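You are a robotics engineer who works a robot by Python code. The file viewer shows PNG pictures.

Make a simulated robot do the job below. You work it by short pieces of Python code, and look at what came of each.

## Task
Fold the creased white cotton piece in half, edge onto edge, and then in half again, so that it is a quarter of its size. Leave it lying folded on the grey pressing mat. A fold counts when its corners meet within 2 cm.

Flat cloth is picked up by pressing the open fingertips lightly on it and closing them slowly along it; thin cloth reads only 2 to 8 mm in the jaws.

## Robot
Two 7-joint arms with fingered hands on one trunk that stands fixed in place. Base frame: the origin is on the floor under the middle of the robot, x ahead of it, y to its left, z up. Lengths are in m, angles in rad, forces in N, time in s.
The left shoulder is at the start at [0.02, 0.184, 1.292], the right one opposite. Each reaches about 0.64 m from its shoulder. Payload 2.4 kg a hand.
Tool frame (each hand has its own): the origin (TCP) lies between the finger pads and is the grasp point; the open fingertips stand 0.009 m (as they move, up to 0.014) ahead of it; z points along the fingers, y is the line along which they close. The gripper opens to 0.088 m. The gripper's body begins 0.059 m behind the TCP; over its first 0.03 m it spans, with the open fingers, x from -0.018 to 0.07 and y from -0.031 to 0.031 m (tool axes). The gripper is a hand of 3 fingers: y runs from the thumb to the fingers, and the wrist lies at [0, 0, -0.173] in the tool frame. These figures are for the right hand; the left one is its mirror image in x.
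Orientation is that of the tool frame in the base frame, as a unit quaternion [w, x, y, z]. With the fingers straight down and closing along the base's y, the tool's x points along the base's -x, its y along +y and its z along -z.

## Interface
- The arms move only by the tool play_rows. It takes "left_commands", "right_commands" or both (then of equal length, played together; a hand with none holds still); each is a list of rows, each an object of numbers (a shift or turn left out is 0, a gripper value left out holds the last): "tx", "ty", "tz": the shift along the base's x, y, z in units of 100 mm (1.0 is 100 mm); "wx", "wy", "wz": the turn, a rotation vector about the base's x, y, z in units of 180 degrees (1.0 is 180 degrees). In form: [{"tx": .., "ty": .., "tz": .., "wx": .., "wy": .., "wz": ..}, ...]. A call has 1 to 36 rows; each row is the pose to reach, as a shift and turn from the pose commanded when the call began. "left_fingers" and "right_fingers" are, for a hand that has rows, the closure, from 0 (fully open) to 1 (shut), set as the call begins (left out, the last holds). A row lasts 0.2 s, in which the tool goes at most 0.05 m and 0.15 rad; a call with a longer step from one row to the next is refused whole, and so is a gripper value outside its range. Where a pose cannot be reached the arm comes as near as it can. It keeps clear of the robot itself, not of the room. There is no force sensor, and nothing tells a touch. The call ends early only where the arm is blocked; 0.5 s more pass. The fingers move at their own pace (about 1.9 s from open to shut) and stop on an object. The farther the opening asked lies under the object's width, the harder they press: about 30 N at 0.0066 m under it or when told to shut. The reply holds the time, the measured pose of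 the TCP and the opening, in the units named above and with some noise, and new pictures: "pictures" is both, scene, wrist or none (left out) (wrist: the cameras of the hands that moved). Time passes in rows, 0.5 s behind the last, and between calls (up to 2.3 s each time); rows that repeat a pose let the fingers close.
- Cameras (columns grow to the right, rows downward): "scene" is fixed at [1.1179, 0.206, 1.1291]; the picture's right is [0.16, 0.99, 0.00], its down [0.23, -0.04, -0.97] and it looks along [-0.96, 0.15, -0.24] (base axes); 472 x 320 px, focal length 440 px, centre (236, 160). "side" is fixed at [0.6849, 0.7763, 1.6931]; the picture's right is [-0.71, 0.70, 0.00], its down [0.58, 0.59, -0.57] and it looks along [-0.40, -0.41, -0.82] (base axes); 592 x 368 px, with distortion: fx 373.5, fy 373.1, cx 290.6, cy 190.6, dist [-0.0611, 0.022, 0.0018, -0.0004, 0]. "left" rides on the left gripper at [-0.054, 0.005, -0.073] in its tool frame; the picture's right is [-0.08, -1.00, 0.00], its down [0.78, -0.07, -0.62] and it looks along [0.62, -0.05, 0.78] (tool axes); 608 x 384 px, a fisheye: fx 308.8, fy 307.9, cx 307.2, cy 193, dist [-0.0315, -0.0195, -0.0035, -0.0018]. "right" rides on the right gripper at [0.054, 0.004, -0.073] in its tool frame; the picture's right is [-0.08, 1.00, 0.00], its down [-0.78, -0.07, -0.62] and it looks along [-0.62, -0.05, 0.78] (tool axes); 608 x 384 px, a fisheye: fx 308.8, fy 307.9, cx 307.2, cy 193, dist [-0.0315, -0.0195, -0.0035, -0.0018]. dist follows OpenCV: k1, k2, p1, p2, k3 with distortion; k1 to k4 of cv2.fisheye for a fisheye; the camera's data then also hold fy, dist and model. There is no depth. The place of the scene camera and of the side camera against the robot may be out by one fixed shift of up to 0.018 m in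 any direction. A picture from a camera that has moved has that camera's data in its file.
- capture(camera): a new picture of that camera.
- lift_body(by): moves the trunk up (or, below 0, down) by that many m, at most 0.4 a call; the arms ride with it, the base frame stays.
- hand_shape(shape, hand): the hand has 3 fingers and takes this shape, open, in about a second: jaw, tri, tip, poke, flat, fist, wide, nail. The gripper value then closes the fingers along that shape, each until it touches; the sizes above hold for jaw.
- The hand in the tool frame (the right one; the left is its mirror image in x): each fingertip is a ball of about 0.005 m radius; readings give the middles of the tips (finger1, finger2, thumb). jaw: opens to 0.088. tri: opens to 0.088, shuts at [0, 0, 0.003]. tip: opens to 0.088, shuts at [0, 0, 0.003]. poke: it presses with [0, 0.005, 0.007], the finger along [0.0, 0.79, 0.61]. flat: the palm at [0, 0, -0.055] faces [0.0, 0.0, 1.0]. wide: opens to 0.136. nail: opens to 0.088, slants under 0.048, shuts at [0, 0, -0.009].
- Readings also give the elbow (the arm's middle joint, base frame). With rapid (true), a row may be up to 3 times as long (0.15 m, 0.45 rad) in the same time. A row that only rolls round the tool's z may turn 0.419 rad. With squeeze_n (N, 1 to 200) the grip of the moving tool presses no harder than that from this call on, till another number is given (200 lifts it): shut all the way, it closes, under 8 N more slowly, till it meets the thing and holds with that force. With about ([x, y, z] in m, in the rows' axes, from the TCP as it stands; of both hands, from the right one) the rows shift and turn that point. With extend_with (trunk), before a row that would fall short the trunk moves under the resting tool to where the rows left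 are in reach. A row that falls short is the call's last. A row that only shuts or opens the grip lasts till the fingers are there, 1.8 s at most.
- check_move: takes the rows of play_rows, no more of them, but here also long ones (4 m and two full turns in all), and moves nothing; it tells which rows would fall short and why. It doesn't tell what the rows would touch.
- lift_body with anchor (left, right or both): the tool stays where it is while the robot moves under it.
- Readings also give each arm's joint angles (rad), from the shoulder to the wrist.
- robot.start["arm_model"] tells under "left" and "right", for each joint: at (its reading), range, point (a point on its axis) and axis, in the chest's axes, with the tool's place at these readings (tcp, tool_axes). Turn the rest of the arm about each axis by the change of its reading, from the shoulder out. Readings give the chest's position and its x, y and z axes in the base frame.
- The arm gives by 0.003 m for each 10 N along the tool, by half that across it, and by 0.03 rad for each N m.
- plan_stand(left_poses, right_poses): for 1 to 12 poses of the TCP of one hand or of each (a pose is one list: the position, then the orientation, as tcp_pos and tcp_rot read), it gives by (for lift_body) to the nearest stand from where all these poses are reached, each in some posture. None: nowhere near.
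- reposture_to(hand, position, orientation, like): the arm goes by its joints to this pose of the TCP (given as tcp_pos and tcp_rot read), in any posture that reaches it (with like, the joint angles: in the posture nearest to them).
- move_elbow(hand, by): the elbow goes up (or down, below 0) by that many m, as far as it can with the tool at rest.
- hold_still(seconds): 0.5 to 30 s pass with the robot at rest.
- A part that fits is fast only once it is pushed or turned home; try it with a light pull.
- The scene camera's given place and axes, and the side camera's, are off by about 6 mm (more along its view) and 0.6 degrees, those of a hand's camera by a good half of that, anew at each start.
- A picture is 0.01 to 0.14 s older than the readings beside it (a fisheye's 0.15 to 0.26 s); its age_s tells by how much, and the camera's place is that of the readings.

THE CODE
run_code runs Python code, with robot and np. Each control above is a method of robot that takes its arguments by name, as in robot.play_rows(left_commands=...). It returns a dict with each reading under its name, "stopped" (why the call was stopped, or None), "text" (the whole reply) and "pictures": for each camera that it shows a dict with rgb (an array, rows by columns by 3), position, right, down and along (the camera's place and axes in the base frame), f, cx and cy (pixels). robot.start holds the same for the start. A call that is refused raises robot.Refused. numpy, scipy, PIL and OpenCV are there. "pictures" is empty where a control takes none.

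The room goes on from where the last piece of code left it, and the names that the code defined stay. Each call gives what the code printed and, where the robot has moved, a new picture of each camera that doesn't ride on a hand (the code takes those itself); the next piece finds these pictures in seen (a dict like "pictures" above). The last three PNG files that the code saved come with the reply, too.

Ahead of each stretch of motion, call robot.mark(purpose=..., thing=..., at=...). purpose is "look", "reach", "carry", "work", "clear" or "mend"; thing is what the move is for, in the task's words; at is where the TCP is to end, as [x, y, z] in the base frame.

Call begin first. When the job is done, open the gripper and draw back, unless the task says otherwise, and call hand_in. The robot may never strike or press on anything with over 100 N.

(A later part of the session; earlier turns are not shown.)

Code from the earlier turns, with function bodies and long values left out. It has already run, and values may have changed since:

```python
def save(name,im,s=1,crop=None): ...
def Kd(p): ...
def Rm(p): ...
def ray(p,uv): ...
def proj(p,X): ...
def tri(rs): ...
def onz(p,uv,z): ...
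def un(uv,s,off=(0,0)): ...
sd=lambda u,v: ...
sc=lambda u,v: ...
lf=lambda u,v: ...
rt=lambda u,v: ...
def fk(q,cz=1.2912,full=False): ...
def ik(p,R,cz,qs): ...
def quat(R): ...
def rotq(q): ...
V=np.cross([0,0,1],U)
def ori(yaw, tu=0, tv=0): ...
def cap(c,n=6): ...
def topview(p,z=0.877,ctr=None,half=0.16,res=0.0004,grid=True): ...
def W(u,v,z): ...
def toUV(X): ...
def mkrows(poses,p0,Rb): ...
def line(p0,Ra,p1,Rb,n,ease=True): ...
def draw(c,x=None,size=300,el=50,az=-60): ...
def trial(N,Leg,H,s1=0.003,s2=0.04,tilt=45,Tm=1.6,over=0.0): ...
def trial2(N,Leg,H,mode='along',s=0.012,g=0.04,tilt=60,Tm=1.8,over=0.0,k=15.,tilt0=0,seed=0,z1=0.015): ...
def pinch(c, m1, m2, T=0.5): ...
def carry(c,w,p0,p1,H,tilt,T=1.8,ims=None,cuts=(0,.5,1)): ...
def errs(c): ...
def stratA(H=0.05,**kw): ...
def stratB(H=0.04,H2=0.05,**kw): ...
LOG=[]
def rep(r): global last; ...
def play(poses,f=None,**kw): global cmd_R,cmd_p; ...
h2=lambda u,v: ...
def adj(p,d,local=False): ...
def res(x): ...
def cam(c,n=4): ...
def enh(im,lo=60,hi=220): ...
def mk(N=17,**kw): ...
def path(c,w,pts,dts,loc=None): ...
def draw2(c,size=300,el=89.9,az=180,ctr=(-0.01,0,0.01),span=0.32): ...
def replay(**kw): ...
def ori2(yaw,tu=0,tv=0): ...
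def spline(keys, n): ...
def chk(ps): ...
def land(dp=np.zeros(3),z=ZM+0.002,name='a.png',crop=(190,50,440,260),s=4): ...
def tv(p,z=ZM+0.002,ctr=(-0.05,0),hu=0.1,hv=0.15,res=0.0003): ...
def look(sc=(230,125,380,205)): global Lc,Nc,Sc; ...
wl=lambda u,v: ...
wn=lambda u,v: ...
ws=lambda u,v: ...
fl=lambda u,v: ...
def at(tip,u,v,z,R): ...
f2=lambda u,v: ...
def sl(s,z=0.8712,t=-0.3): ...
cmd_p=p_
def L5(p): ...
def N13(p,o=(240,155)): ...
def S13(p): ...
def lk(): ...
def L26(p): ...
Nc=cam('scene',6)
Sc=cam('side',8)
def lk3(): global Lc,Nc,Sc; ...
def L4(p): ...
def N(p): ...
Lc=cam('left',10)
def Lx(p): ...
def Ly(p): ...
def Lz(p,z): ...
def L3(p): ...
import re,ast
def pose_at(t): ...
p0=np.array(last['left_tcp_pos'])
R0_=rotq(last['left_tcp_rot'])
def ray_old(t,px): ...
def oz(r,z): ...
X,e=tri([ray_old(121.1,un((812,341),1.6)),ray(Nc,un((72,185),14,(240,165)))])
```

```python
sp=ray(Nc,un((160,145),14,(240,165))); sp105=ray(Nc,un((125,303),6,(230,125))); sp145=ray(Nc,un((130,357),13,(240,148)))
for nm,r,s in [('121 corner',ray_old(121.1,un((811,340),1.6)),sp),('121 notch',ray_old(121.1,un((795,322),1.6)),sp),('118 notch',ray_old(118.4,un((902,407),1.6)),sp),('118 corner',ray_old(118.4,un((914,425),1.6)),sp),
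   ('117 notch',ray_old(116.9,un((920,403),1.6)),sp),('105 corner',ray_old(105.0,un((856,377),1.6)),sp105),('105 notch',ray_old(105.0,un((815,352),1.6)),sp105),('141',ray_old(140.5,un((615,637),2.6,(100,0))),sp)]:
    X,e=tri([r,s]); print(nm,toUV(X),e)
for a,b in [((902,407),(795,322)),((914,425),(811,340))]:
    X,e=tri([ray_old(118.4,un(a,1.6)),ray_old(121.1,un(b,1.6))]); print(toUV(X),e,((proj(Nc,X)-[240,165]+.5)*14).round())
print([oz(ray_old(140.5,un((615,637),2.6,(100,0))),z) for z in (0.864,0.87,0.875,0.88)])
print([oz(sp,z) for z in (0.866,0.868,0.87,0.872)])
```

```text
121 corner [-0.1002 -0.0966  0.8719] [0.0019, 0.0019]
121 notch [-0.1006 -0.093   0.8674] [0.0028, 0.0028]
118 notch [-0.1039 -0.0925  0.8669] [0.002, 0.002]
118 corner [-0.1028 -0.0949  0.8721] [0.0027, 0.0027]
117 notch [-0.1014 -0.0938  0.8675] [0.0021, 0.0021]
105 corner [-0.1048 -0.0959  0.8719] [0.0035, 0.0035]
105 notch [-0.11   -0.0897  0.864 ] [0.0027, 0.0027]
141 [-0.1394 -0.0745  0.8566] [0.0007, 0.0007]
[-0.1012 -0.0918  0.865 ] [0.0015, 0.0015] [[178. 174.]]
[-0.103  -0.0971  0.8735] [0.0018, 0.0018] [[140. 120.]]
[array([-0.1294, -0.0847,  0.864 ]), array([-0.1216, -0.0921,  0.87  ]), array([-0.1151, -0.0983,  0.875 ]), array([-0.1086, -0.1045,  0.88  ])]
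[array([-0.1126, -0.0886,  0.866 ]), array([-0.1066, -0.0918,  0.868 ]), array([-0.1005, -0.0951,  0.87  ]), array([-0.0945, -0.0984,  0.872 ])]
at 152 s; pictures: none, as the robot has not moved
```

```python
T10=np.array([0.0,-0.0459,0.0032])
Rq3=ori2(-82,0,1.2)
robot.mark(purpose='mend',thing='white cotton piece',at=[float(x) for x in W(-0.054,-0.099,0.8715)])
play([at(T10,-0.097,-0.109,0.896,ori2(-87,0,0.8)),at(T10,-0.098,-0.1145,0.888,Rq3),at(T10,-0.098,-0.1150,0.884,Rq3)])
Lc=cam('left',5); land(z=0.872,crop=(90,30,520,330),s=2.4)
```

```text
t 152.9 stop None uvz [-0.0534 -0.1075  0.889 ] err mm [-1.1  0.9  0.8] rot err [-0.001  0.002  0.004] open 0.0785
 tips tool [[-0.0078, 0.0451, 0.0046], [0.0076, 0.0451, 0.0034], [0.0002, -0.0459, 0.0034]] tips uvz [[-0.0076, -0.1087, 0.8853], [-0.0098, -0.0935, 0.8865], [-0.0988, -0.1138, 0.8847]]
 q [2.0, 1.251, 0.773, 1.634, 1.67, 1.166, -2.377] elbow [0.1116, 0.407, 1.1423] chest [-0.0004, 0.0001, 1.1241]
at 153 s; pictures: scene, side, a.png
```

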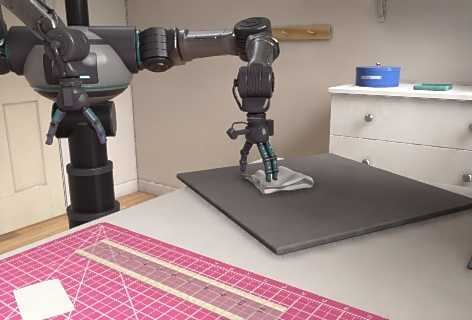

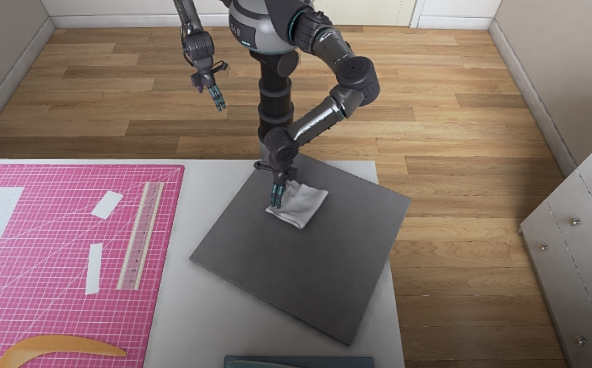

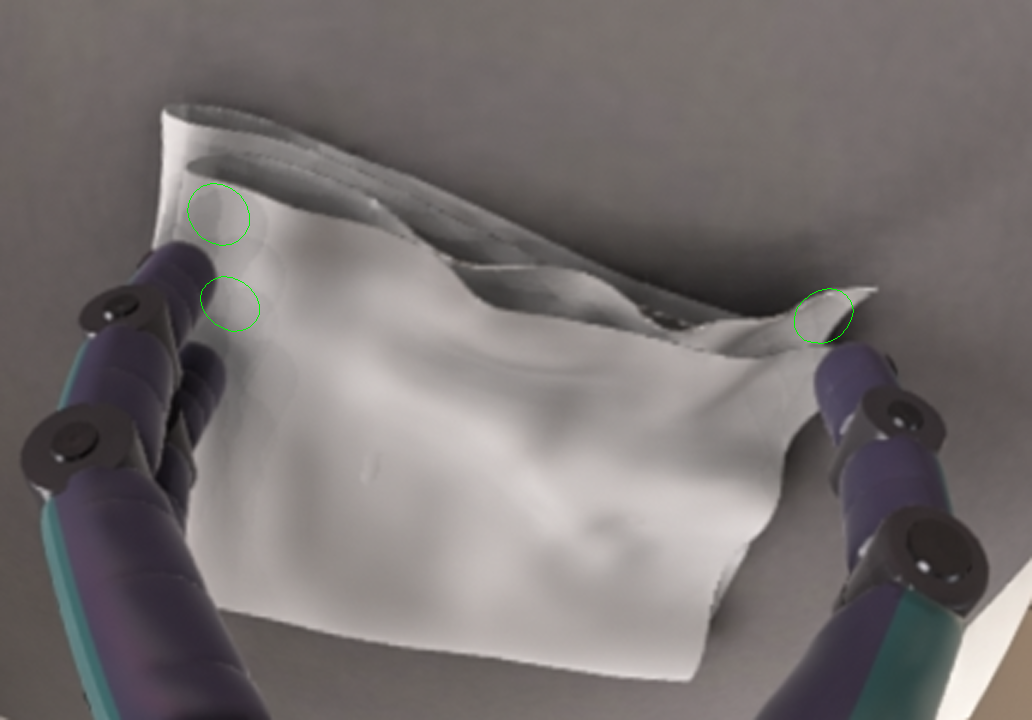

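```python
ps=[at(T10,-0.0965,-0.1155,0.876,Rq3),at(T10,-0.0965,-0.1155,0.870,Rq3),at(T10,-0.0965,-0.1155,0.8667,Rq3)]
for a in (0.15,0.35,0.55,0.75,0.9,1.0):
    ps.append(at(T10,-0.0965-0.003*a,-0.1155+0.0155*a,0.8667+0.0008*a,ori2(-82-5.2*a,0,1.2-0.5*a)))
play(ps)
lk3(); save('a.png',enh(Lc['rgb'],30,220),2.4,(70,0,540,300))
```

```text
t 155.0 stop None uvz [-0.0527 -0.096   0.8717] err mm [0.4 1.9 0.4] rot err [ 0.001 -0.002  0.001] open 0.0782
 tips tool [[-0.0079, 0.0439, 0.0035], [0.0076, 0.0451, 0.0034], [0.0002, -0.0459, 0.0034]] tips uvz [[-0.0084, -0.1018, 0.8688], [-0.008, -0.0862, 0.869], [-0.0985, -0.0981, 0.8676]]
 q [1.929, 1.264, 0.794, 1.59, 1.67, 1.124, -2.515] elbow [0.1118, 0.4088, 1.1375] chest [-0.0001, 0.0005, 1.1214]
at 155 s; pictures: scene, side, b.png, c.png, a.png
```

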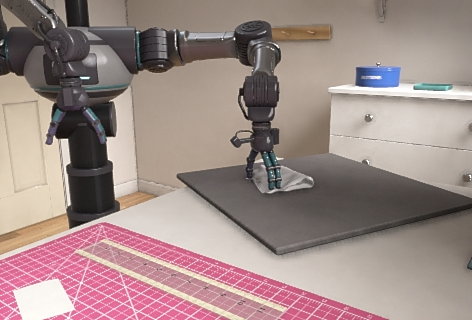

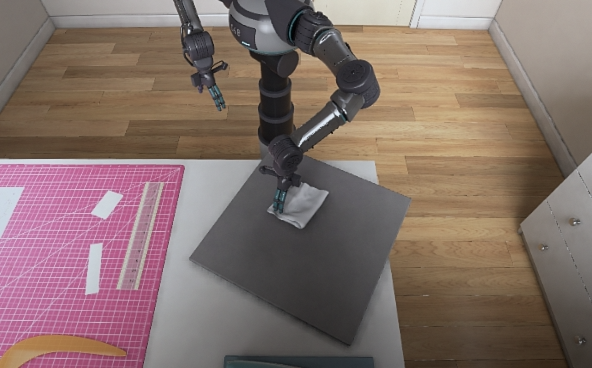

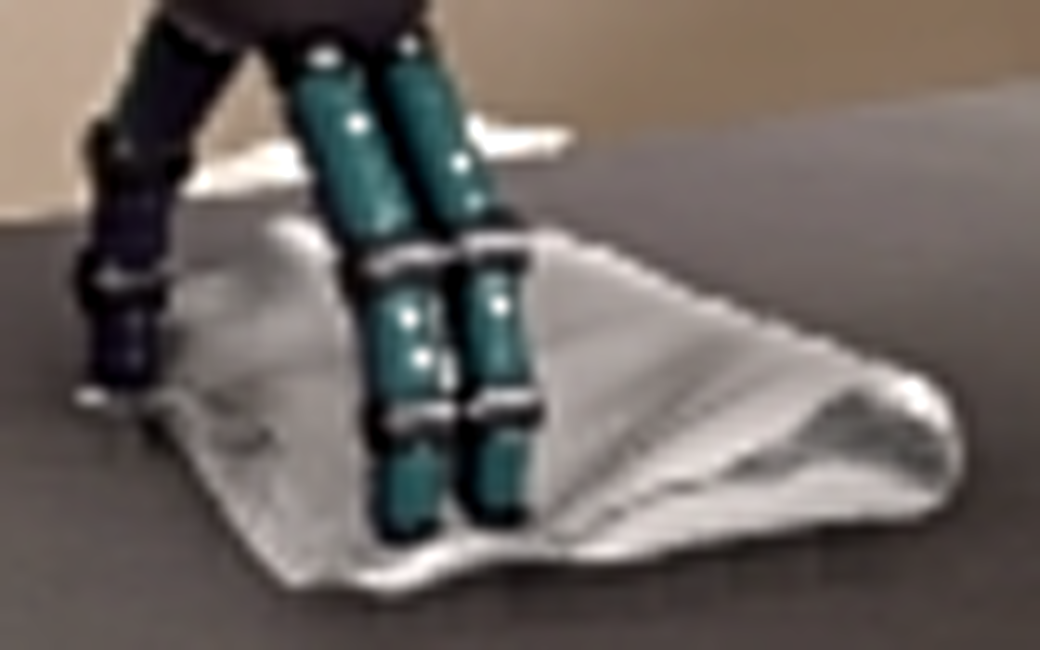

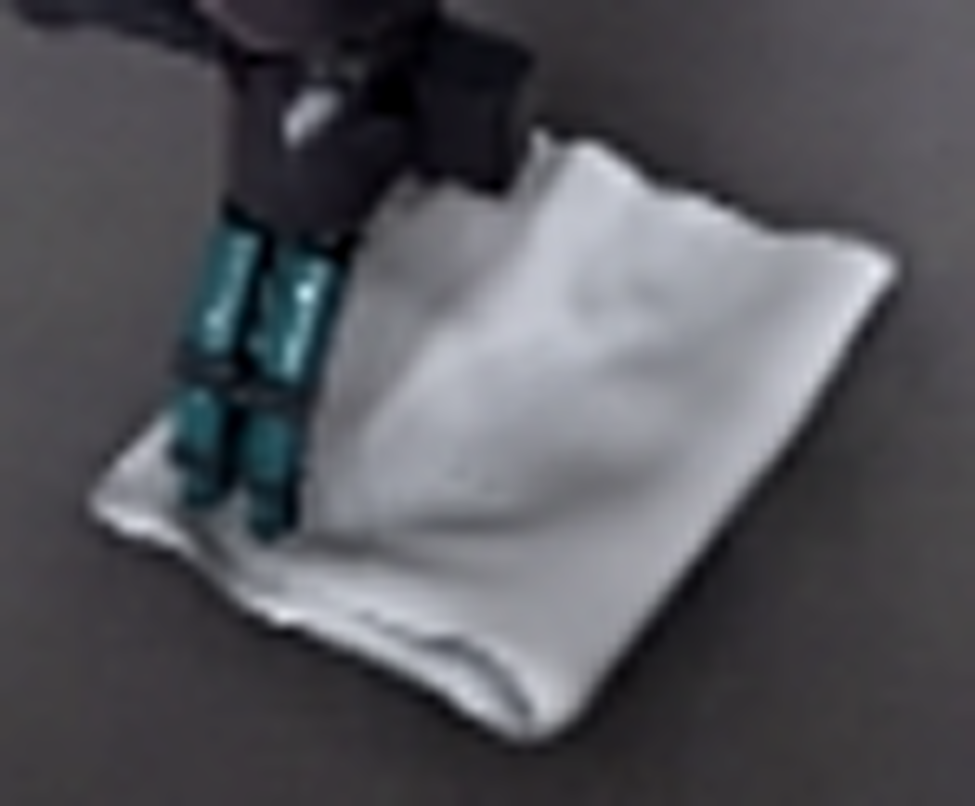

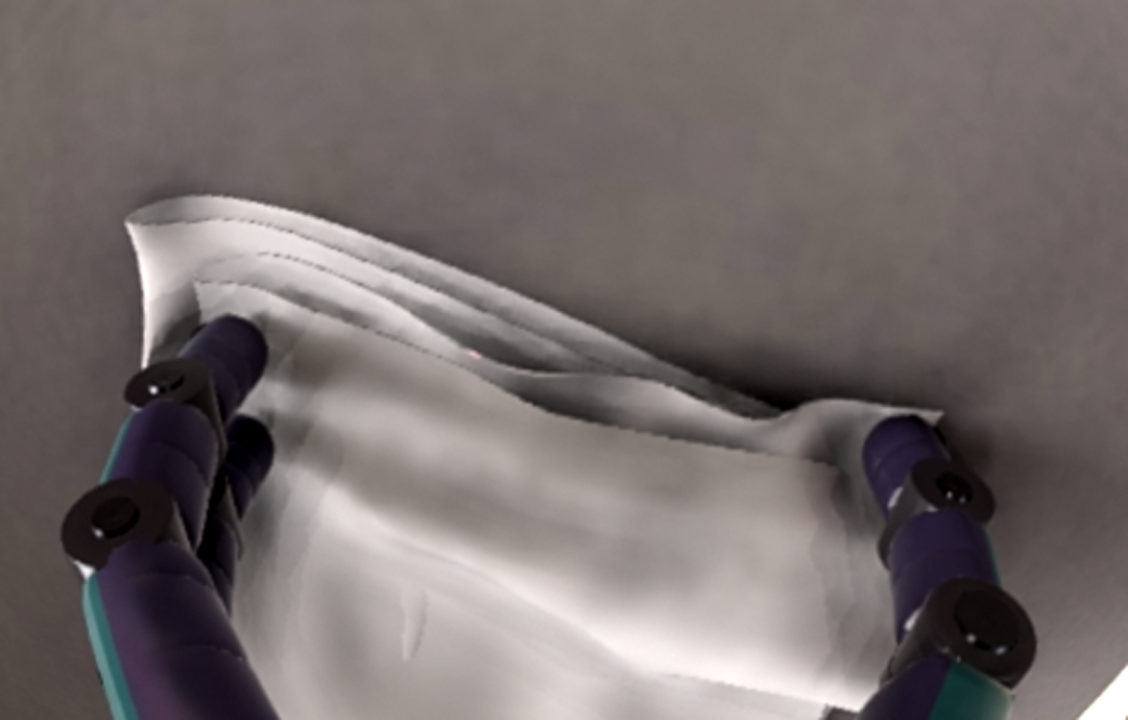

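```python
for nm,p in dict(C=(944,412),FL=(195,282),FR=(124,220),L1a=(780,412),L1b=(700,378),L1c=(560,310),L1d=(400,245),L2=(600,370),L2b=(480,320)).items(): print(nm,Lz(p,0.8635),Lz(p,0.867),Lz(p,0.871))
X,e=tri([S13((585,140)),N((285,220))]); print('arch',toUV(X),e)
X,e=tri([Ly((944,412)),N((72,397))]); print('C',toUV(X),e)
save('a.png',enh(Lc['rgb'],20,200),6,(330,130,510,330))
```

```text
C [-0.1092 -0.103   0.8635] [-0.1066 -0.105   0.867 ] [-0.1037 -0.1073  0.871 ]
FL [-0.0029 -0.1081  0.8635] [-0.0048 -0.1098  0.867 ] [-0.007  -0.1119  0.871 ]
FR [ 0.008  -0.1171  0.8635] [ 0.0056 -0.1185  0.867 ] [ 0.0028 -0.12    0.871 ]
L1a [-0.0837 -0.0985  0.8635] [-0.0822 -0.1007  0.867 ] [-0.0805 -0.1032  0.871 ]
L1b [-0.0713 -0.1019  0.8635] [-0.0703 -0.104   0.867 ] [-0.0692 -0.1063  0.871 ]
L1c [-0.0518 -0.1089  0.8635] [-0.0517 -0.1106  0.867 ] [-0.0515 -0.1126  0.871 ]
L1d [-0.0315 -0.1152  0.8635] [-0.0323 -0.1167  0.867 ] [-0.0331 -0.1184  0.871 ]
L2 [-0.0581 -0.101   0.8635] [-0.0577 -0.1031  0.867 ] [-0.0572 -0.1055  0.871 ]
L2b [-0.0421 -0.1061  0.8635] [-0.0424 -0.108   0.867 ] [-0.0427 -0.1101  0.871 ]
arch [-0.104  -0.0693  0.8889] [0.0013, 0.0013]
C [-0.1107 -0.1028  0.8617] [0.0007, 0.0007]
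at 155 s; pictures: a.png
```

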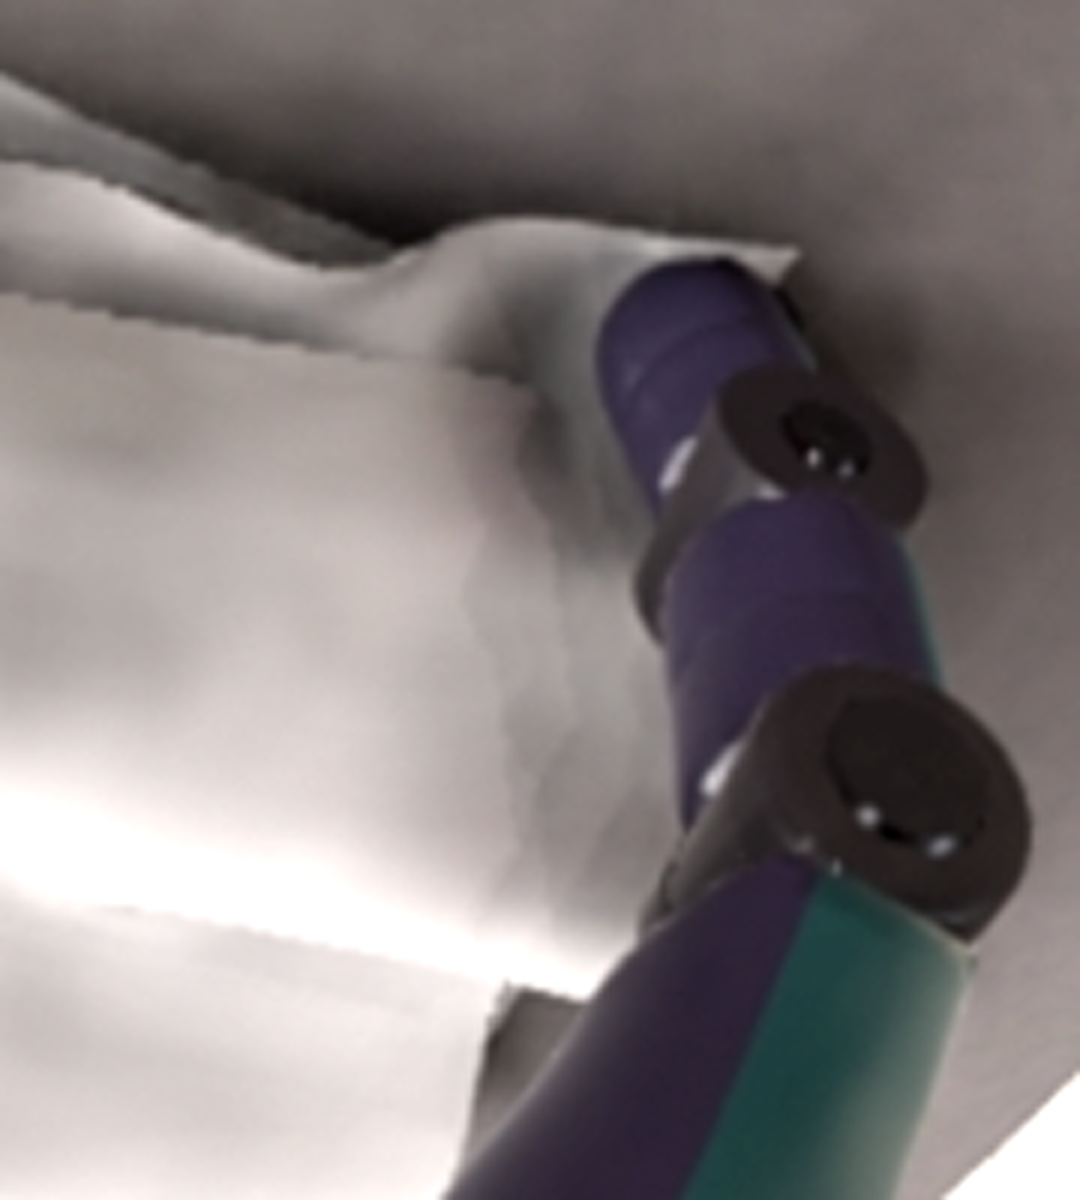

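```python
Rl=ori2(-87.2,0,0.7)
p=toUV(cmd_p)
play([(W(p[0],p[1],0.877),Rl),(W(p[0]-0.001,p[1],0.888),Rl),(W(p[0]-0.010,p[1]-0.002,0.902),ori2(-90,0,0)),(W(p[0]-0.03,p[1]-0.006,0.910),ori2(-94,0,0)),(W(p[0]-0.045,p[1]-0.008,0.912),ori2(-97,0,0))])
lk3(); save('a.png',enh(Lc['rgb'],30,220),3.5,(90,20,400,290))
```

```text
t 156.5 stop None uvz [-0.099  -0.1055  0.9114] err mm [-0.4  0.1 -0.6] rot err [ 0.001 -0.006  0.003] open 0.0783
 tips tool [[-0.0079, 0.0447, 0.0036], [0.0076, 0.0451, 0.0034], [0.0002, -0.0459, 0.0034]] tips uvz [[-0.0556, -0.1187, 0.9081], [-0.0533, -0.1034, 0.9083], [-0.1446, -0.0999, 0.9077]]
 q [2.138, 1.478, 0.819, 1.908, 1.555, 1.374, -2.539] elbow [0.0642, 0.4231, 1.129] chest [-0.0002, 0.0006, 1.1214]
at 157 s; pictures: scene, side, b.png, c.png, a.png
```

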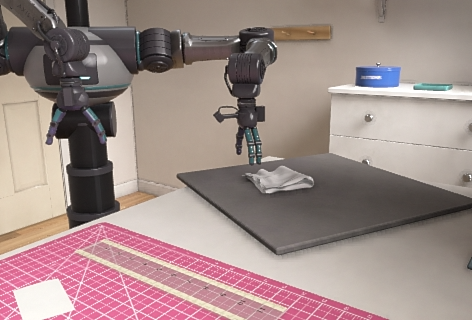

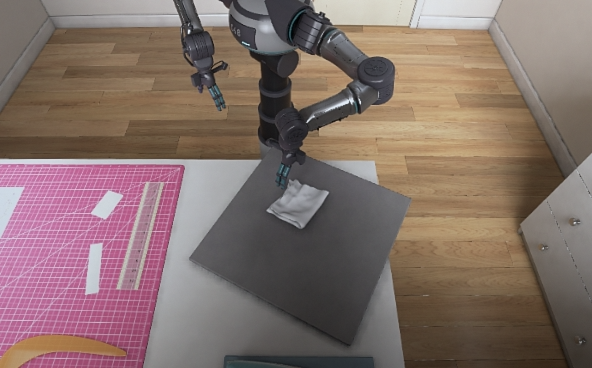

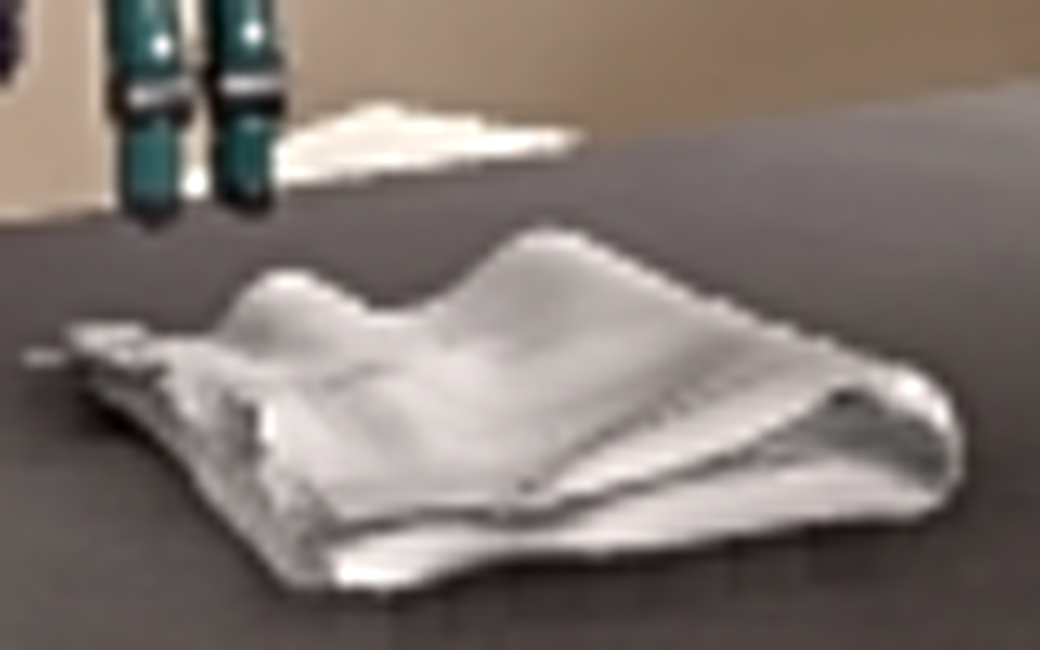

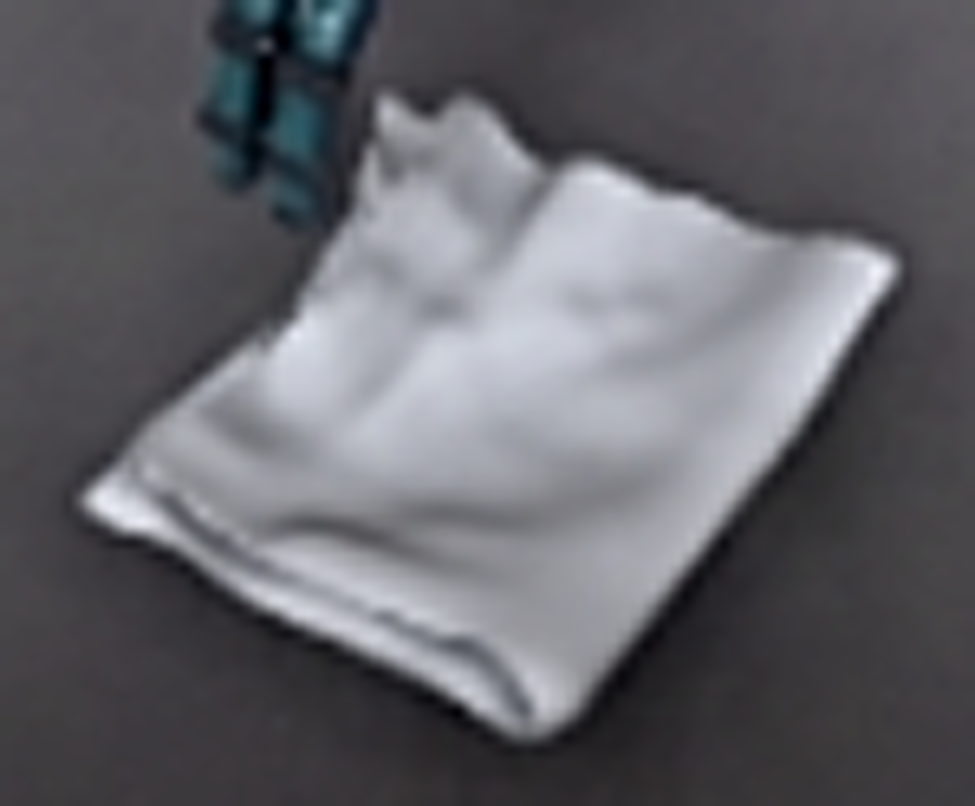

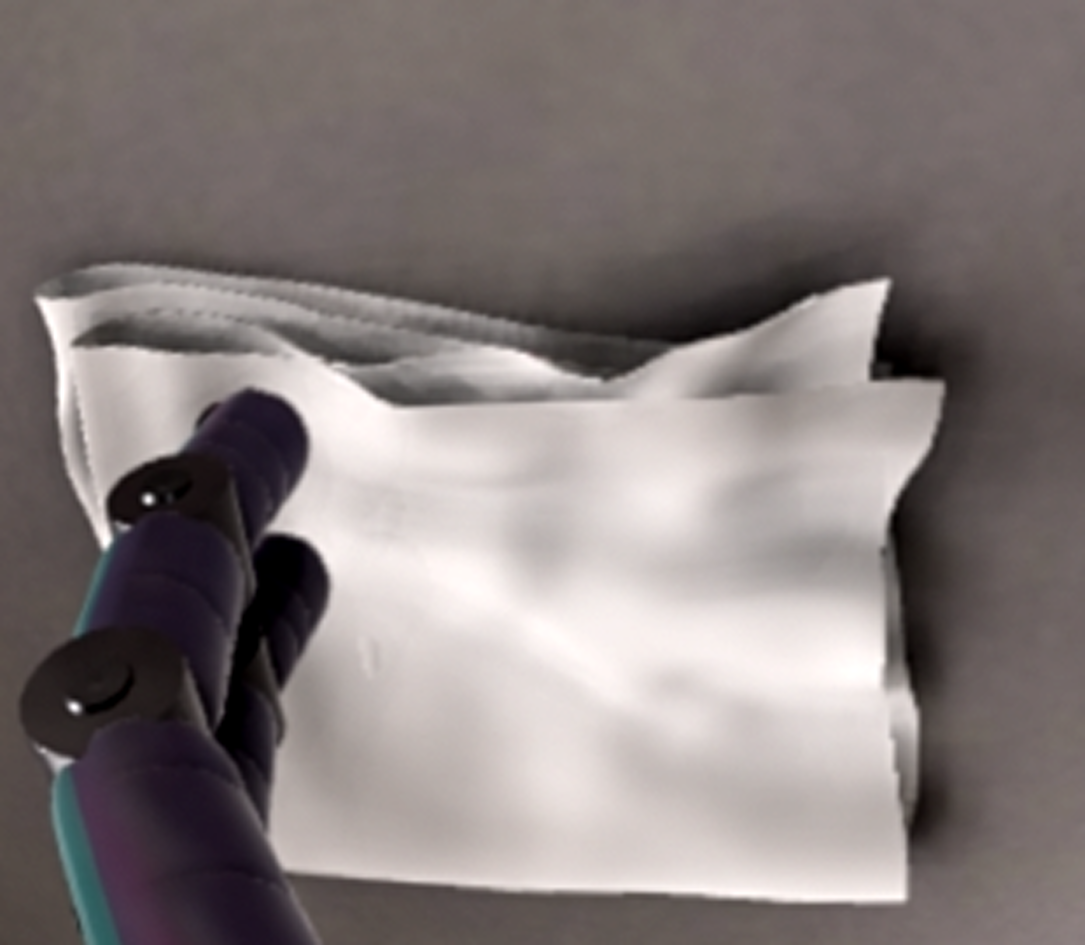

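```python
def L35(p): return ray(Lc,un(p,3.5,(90,20)))
for nm,rs in dict(C=[L35((890,278)),N((22,357)),S13((380,92))],B=[L35((944,381)),N((65,330)),S13((465,95))],FL=[L35((72,346)),N((345,518)),S13((130,465))],FR=[L35((35,297)),N((335,575)),S13((80,500))]).items():
    X,e=tri(rs); print(nm,toUV(X),e)
for nm,p in dict(A=(890,365),L1=(680,342),L1b=(500,322),L1c=(300,283)).items(): print(nm,[toUV(onz(Lc,un(p,3.5,(90,20)),z)) for z in (0.8635,0.867)])
Lc=cam('left',12)
save('a.png',enh(Lc['rgb'],10,110),12,(300,85,380,160))
save('b.png',enh(cam('scene',16)['rgb'],20,200),24,(238,164,278,198))
```

```text
C [-0.1114 -0.1163  0.87  ] [0.004, 0.0037, 0.0039]
B [-0.1194 -0.1024  0.8697] [0.003, 0.0021, 0.0028]
FL [-0.0051 -0.1172  0.872 ] [0.0023, 0.0022, 0.0025]
FR [ 0.0037 -0.1239  0.8668] [0.0024, 0.0023, 0.0025]
A [array([-0.1165, -0.1019,  0.8635]), array([-0.1161, -0.1036,  0.867 ])]
L1 [array([-0.0903, -0.1057,  0.8635]), array([-0.0907, -0.1073,  0.867 ])]
L1b [array([-0.0679, -0.1098,  0.8635]), array([-0.0688, -0.1112,  0.867 ])]
L1c [array([-0.0416, -0.118 ,  0.8635]), array([-0.0434, -0.1192,  0.867 ])]
at 157 s; pictures: a.png, b.png
```

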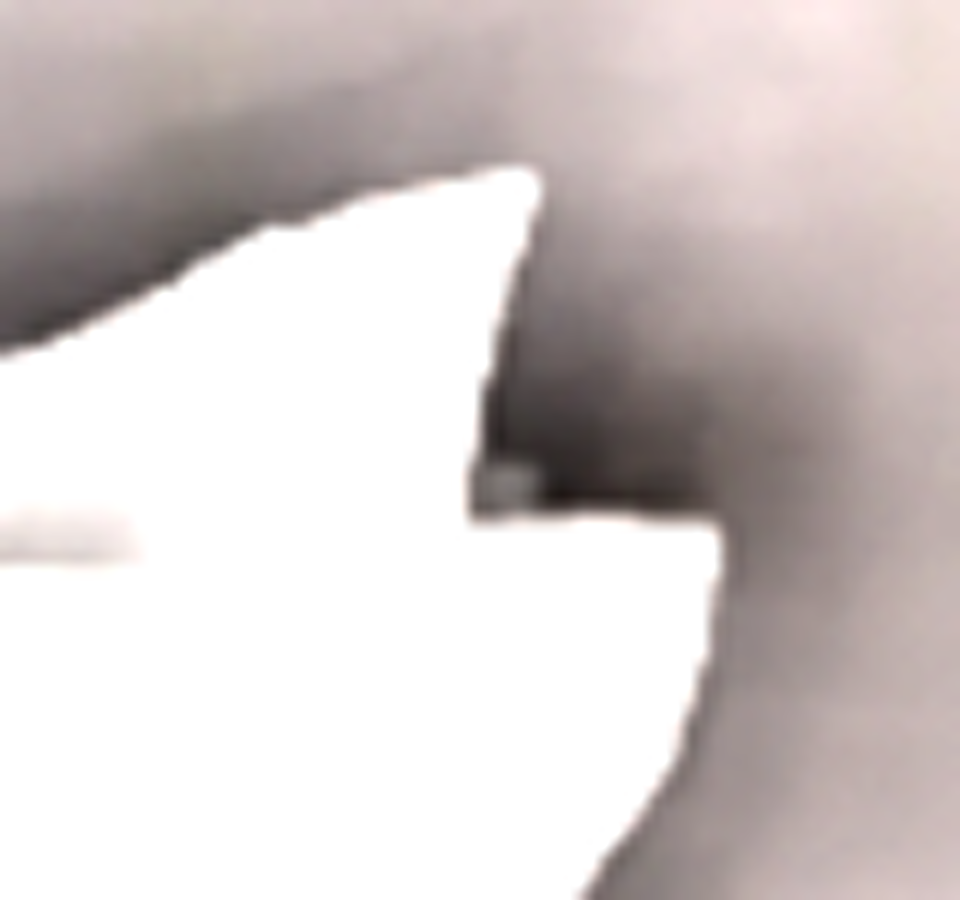

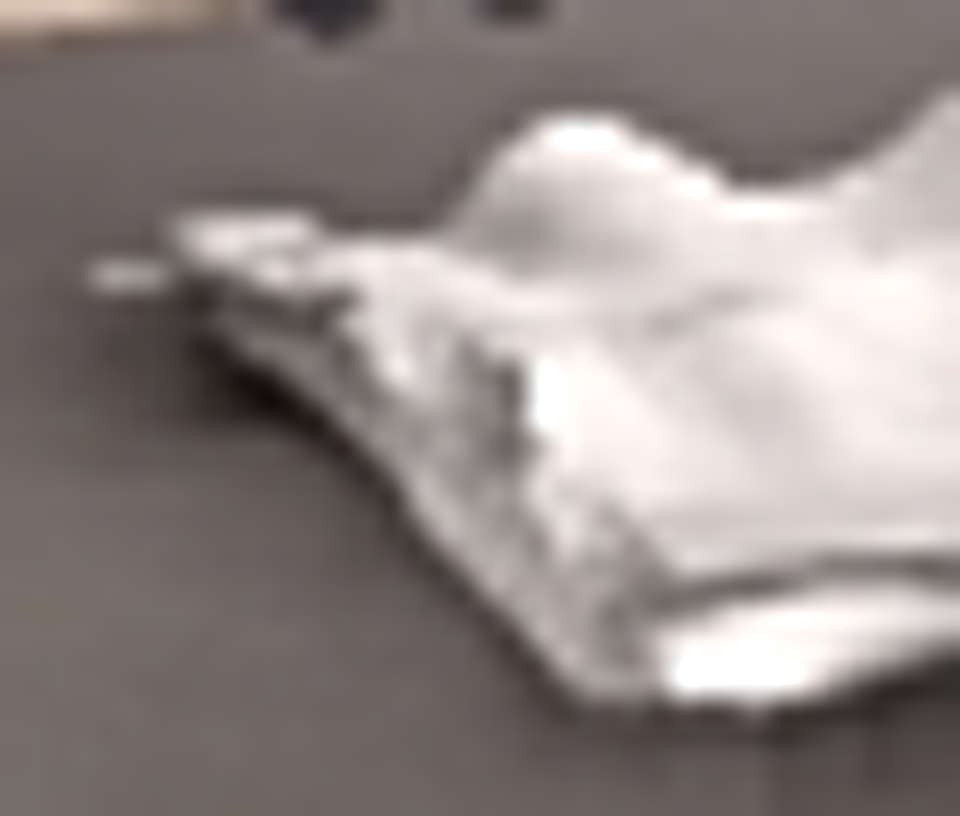

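```python
for u,tu,yaw in [(-0.135,-35,-100),(-0.125,-35,-100),(-0.115,-35,-100),(-0.125,-35,-110)]:
    Rk=ori2(yaw,tu,0); pk=W(u,-0.128,0.886)
    print(u,tu,yaw,'cam',toUV(pk+Rk@np.array([-0.054,0.005,-0.073])),'corner',toUV(pk+Rk@np.array([-0.07,0,-0.059])),[toUV(pk+Rk@np.array(t)) for t in last['left_fingertips']])
    ps=spline([(W((u-0.099)/2,-0.122,0.906),ori2((yaw-97)/2,tu/2,0)),(pk,Rk)],7); chk(ps)
```

```text
-0.135 -35 -100 cam [-0.145  -0.2137  0.9148] corner [-0.1508 -0.2178  0.8942] [array([-0.0917, -0.1401,  0.8785]), array([-0.0892, -0.1278,  0.8876]), array([-0.1798, -0.1179,  0.8833])]
every row is in reach
left fingertips at the last pose, as now bent (base frame): [[0.291, 0.328, 0.88], [0.29, 0.341, 0.889], [0.2, 0.322, 0.884]]
-0.125 -35 -100 cam [-0.135  -0.2137  0.9148] corner [-0.1408 -0.2178  0.8942] [array([-0.0817, -0.1401,  0.8785]), array([-0.0792, -0.1278,  0.8876]), array([-0.1698, -0.1179,  0.8833])]
every row is in reach
left fingertips at the last pose, as now bent (base frame): [[0.301, 0.331, 0.88], [0.299, 0.344, 0.889], [0.21, 0.325, 0.884]]
-0.115 -35 -100 cam [-0.125  -0.2137  0.9148] corner [-0.1308 -0.2178  0.8942] [array([-0.0717, -0.1401,  0.8785]), array([-0.0692, -0.1278,  0.8876]), array([-0.1598, -0.1179,  0.8833])]
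every row is in reach
left fingertips at the last pose, as now bent (base frame): [[0.311, 0.334, 0.88], [0.309, 0.347, 0.889], [0.22, 0.328, 0.884]]
-0.125 -35 -110 cam [-0.1498 -0.2106  0.9148] corner [-0.1562 -0.2137  0.8942] [array([-0.0845, -0.1474,  0.8785]), array([-0.0798, -0.1357,  0.8876]), array([-0.1674, -0.1103,  0.8833])]
every row is in reach
left fingertips at the last pose, as now bent (base frame): [[0.301, 0.323, 0.88], [0.301, 0.336, 0.889], [0.21, 0.333, 0.884]]
at 157 s; pictures: scene, side
```

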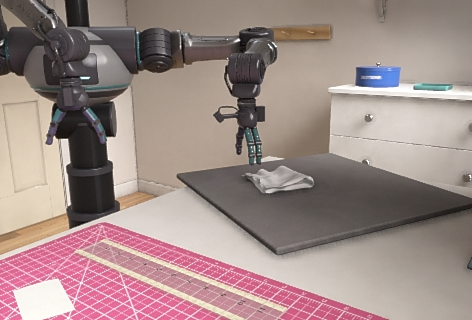

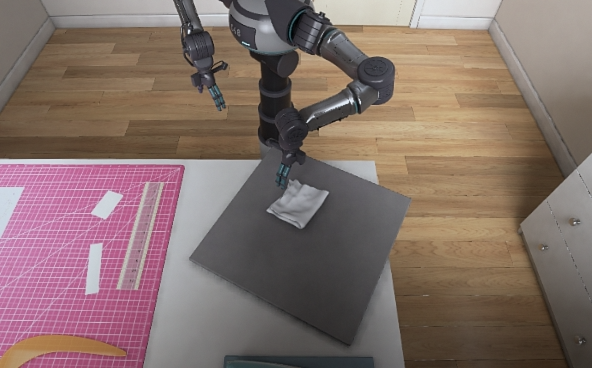

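```python
Rk=ori2(-100,-35,0); pk=W(-0.135,-0.128,0.886)
robot.mark(purpose='look',thing='white cotton piece',at=[float(x) for x in pk])
ps=spline([(W(-0.119,-0.124,0.905),ori2(-98.5,-17,0)),(pk,Rk)],7)
play(ps)
cap('left',3); Lc=cam('left',12)
save('a.png',enh(Lc['rgb'],20,220),1.6)
c=proj(Lc,W(-0.11,-0.10,0.868))[0]; print(c)
cr=(int(c[0])-70,int(c[1])-55,int(c[0])+60,int(c[1])+40); print(cr)
save('b.png',enh(Lc['rgb'],10,190),8,cr)
```

```text
t 158.4 stop None uvz [-0.1364 -0.1281  0.8877] err mm [-1.3 -0.5  1.7] rot err [ 0.001 -0.003  0.001] open 0.0783
 tips tool [[-0.0079, 0.0447, 0.0036], [0.0076, 0.0451, 0.0034], [0.0002, -0.0459, 0.0034]] tips uvz [[-0.0931, -0.1402, 0.8804], [-0.0906, -0.1278, 0.8894], [-0.1813, -0.1181, 0.8849]]
 q [1.906, 1.045, 0.721, 2.176, 1.194, 1.609, -1.843] elbow [0.1555, 0.3833, 1.151] chest [0.0006, 0.0003, 1.1213]
[254.3988 155.5286]
(184, 100, 314, 195)
at 158 s; pictures: scene, side, a.png, b.png
```

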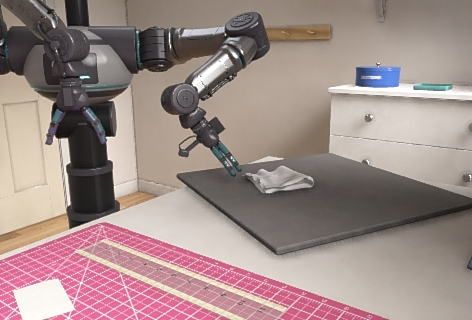

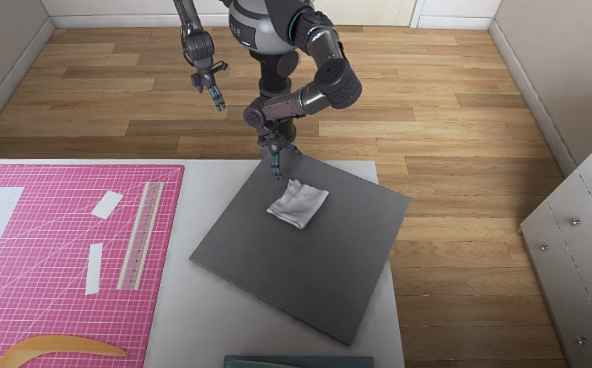

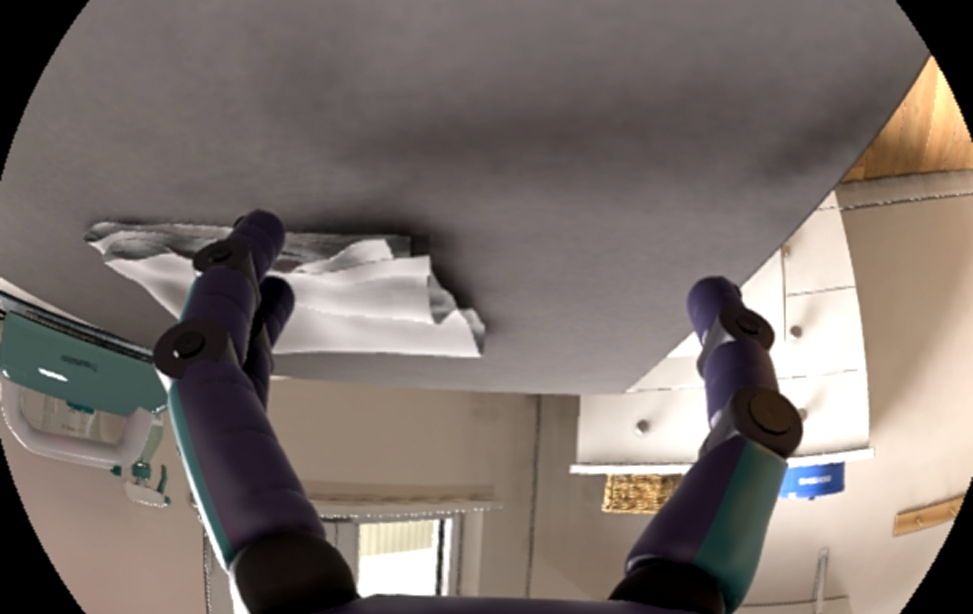

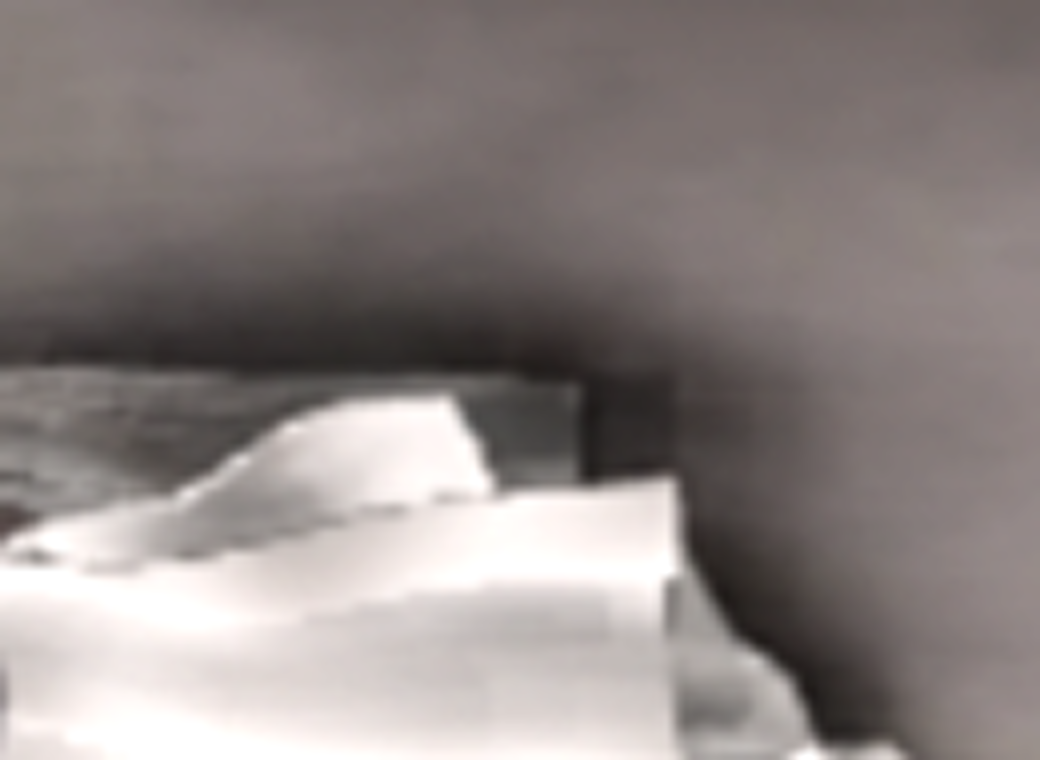

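```python
Lc=cam('left',24)
cr=(175,130,305,205)
im=Lc['rgb'].astype(float)
g=np.clip((np.log(im.mean(2)+5)-np.log(25))/(np.log(170)-np.log(25)),0,1)*255
save('a.png',np.dstack([g]*3).astype(np.uint8),9,cr)
save('b.png',enh(Lc['rgb'],20,110),16,(220,135,285,180))
save('c.png',enh(Lc['rgb'],20,200)[::-1,::-1],4,(608-320,384-235,608-45,384-125))
```

```text
at 158 s; pictures: a.png, b.png, c.png
```

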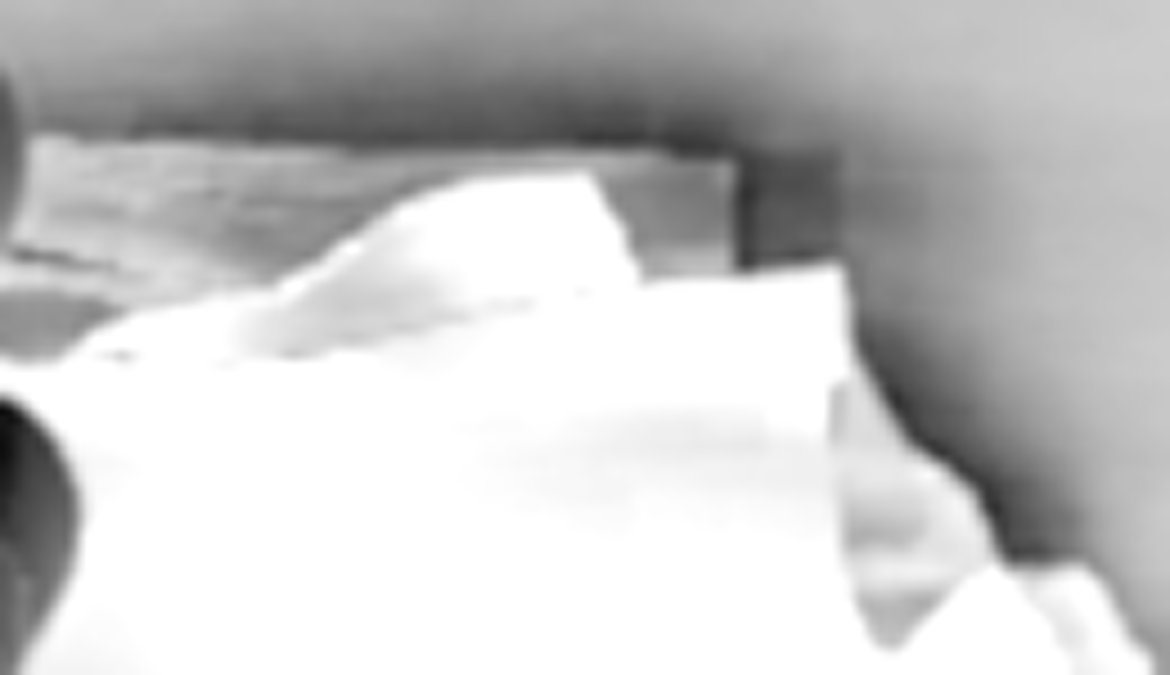

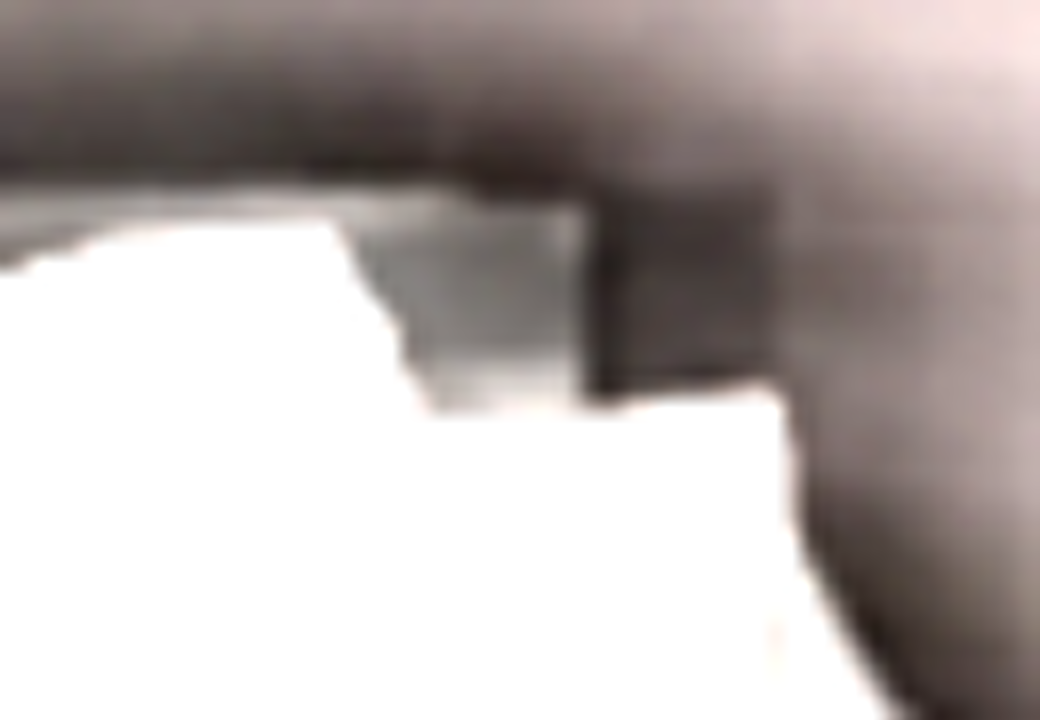

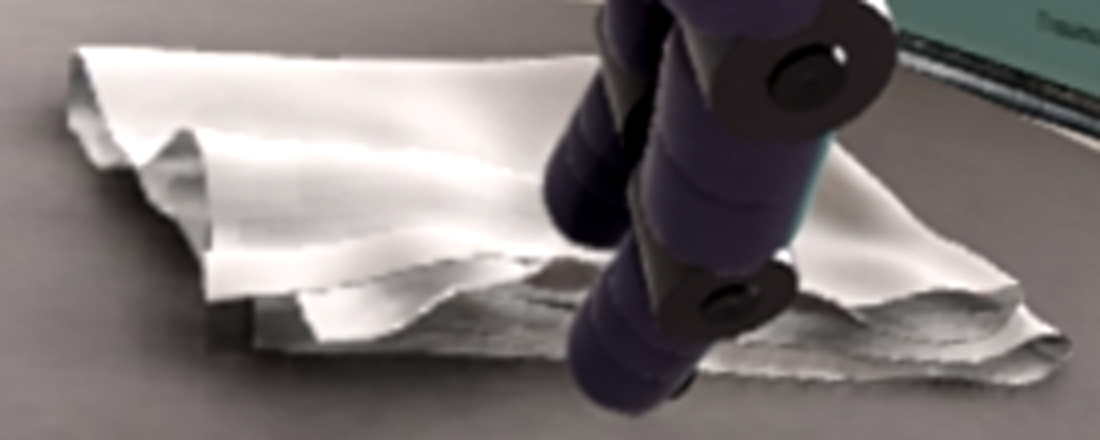

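```python
p0=np.array(last['left_tcp_pos']); R0_=rotq(last['left_tcp_rot'])
def L9(p): return ray(Lc,un(p,9,(175,130)))
def O35(p): return ray_old(156.5,un(p,3.5,(90,20)))
res={}
for nm,rs in dict(C=[O35((890,278)),L9((590,173))],B=[O35((944,381)),L9((843,263))],A=[O35((890,365)),L9((737,157))]).items():
    X,e=tri(rs); res[nm]=X; print(nm,toUV(X),e)
for z in (0.864,0.865,0.866,0.867,0.868):
    print(z,'step',oz(L9((735,248)),z),'L2 line',oz(L9((400,215)),z),oz(L9((100,200)),z),'L1',oz(L9((400,148)),z))
for a,b in ('AC','AB','BC'): print(a,b,np.linalg.norm(res[a]-res[b]))
```

```text
C [-0.1112 -0.1166  0.8733] [0.0017, 0.0017]
B [-0.1182 -0.1026  0.8713] [0.0015, 0.0015]
A [-0.1125 -0.102   0.8657] [0.0015, 0.0015]
0.864 step [-0.1074 -0.089   0.864 ] L2 line [-0.0908 -0.0936  0.864 ] [-0.0746 -0.0965  0.864 ] L1 [-0.0939 -0.1015  0.864 ]
0.865 step [-0.1082 -0.0913  0.865 ] L2 line [-0.0919 -0.0959  0.865 ] [-0.076  -0.0987  0.865 ] L1 [-0.0949 -0.1036  0.865 ]
0.866 step [-0.1089 -0.0936  0.866 ] L2 line [-0.0929 -0.0981  0.866 ] [-0.0773 -0.1009  0.866 ] L1 [-0.0959 -0.1058  0.866 ]
0.867 step [-0.1096 -0.096   0.867 ] L2 line [-0.094  -0.1004  0.867 ] [-0.0787 -0.1031  0.867 ] L1 [-0.0968 -0.1079  0.867 ]
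0.868 step [-0.1104 -0.0983  0.868 ] L2 line [-0.095  -0.1026  0.868 ] [-0.08   -0.1053  0.868 ] L1 [-0.0978 -0.11    0.868 ]
A C 0.016433713349864005
A B 0.0080258711299686
B C 0.015747148734000557
at 158 s; pictures: none, as the robot has not moved
```

```python
Nc=cam('scene',16); Sc=cam('side',16)
def LU(p): # upright crop coordinates
    q=un(p,4,(608-320,384-235)); return ray(Lc,(607-q[0],383-q[1]))
X,e=tri([LU((78,48)),N((548,230))]); print('near top',toUV(X),e,((proj(Sc,X)-[260,172]+.5)*13).round())
X,e=tri([S13((900,266)),N((590,250))]); print('near outer',toUV(X),e)
X,e=tri([S13((545,735)),N((962,445))]); print('far outer',toUV(X),e)
X,e=tri([S13((470,640)),N((850,388))]); print('far top inner',toUV(X),e)
# silhouette of the roll's top in the low wrist view, cut with the scene silhouette
for px in [(200,52),(400,58),(580,56)]:
    o,d=LU(px)
    for v in (-0.015,-0.022,-0.03):
        t=(v-toUV(o)[1])/(d@V); X=o+d*t; print(px,toUV(X),((proj(Nc,X)-[240,148]+.5)*13).round())
save('b.png',enh(Nc['rgb'],30,220),13,(240,148,320,198))
save('c.png',tv(Sc,z=0.876,ctr=(-0.055,-0.06),hu=0.08,hv=0.08,res=0.00018))
N0=Nc; S0=Sc
```

```text
near top [-0.1181 -0.0089  0.8766] [0.0012, 0.0012] [[884. 245.]]
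near outer [-0.116  -0.0035  0.8726] [0.0015, 0.0015]
far outer [ 0.0127 -0.0196  0.8743] [0.0006, 0.0006]
far top inner [ 0.0077 -0.0379  0.8851] [0.0008, 0.0008]
(200, 52) [-0.0985 -0.015   0.879 ] [[582. 241.]]
(200, 52) [-0.1002 -0.022   0.8804] [[541. 236.]]
(200, 52) [-0.1021 -0.03    0.8819] [[493. 230.]]
(400, 58) [-0.0623 -0.015   0.8797] [[706. 289.]]
(400, 58) [-0.0652 -0.022   0.881 ] [[659. 282.]]
(400, 58) [-0.0686 -0.03    0.8825] [[605. 274.]]
(580, 56) [-0.0251 -0.015   0.8821] [[843. 330.]]
(580, 56) [-0.0294 -0.022   0.8834] [[790. 322.]]
(580, 56) [-0.0343 -0.03    0.8848] [[728. 312.]]
at 158 s; pictures: b.png, c.png
```

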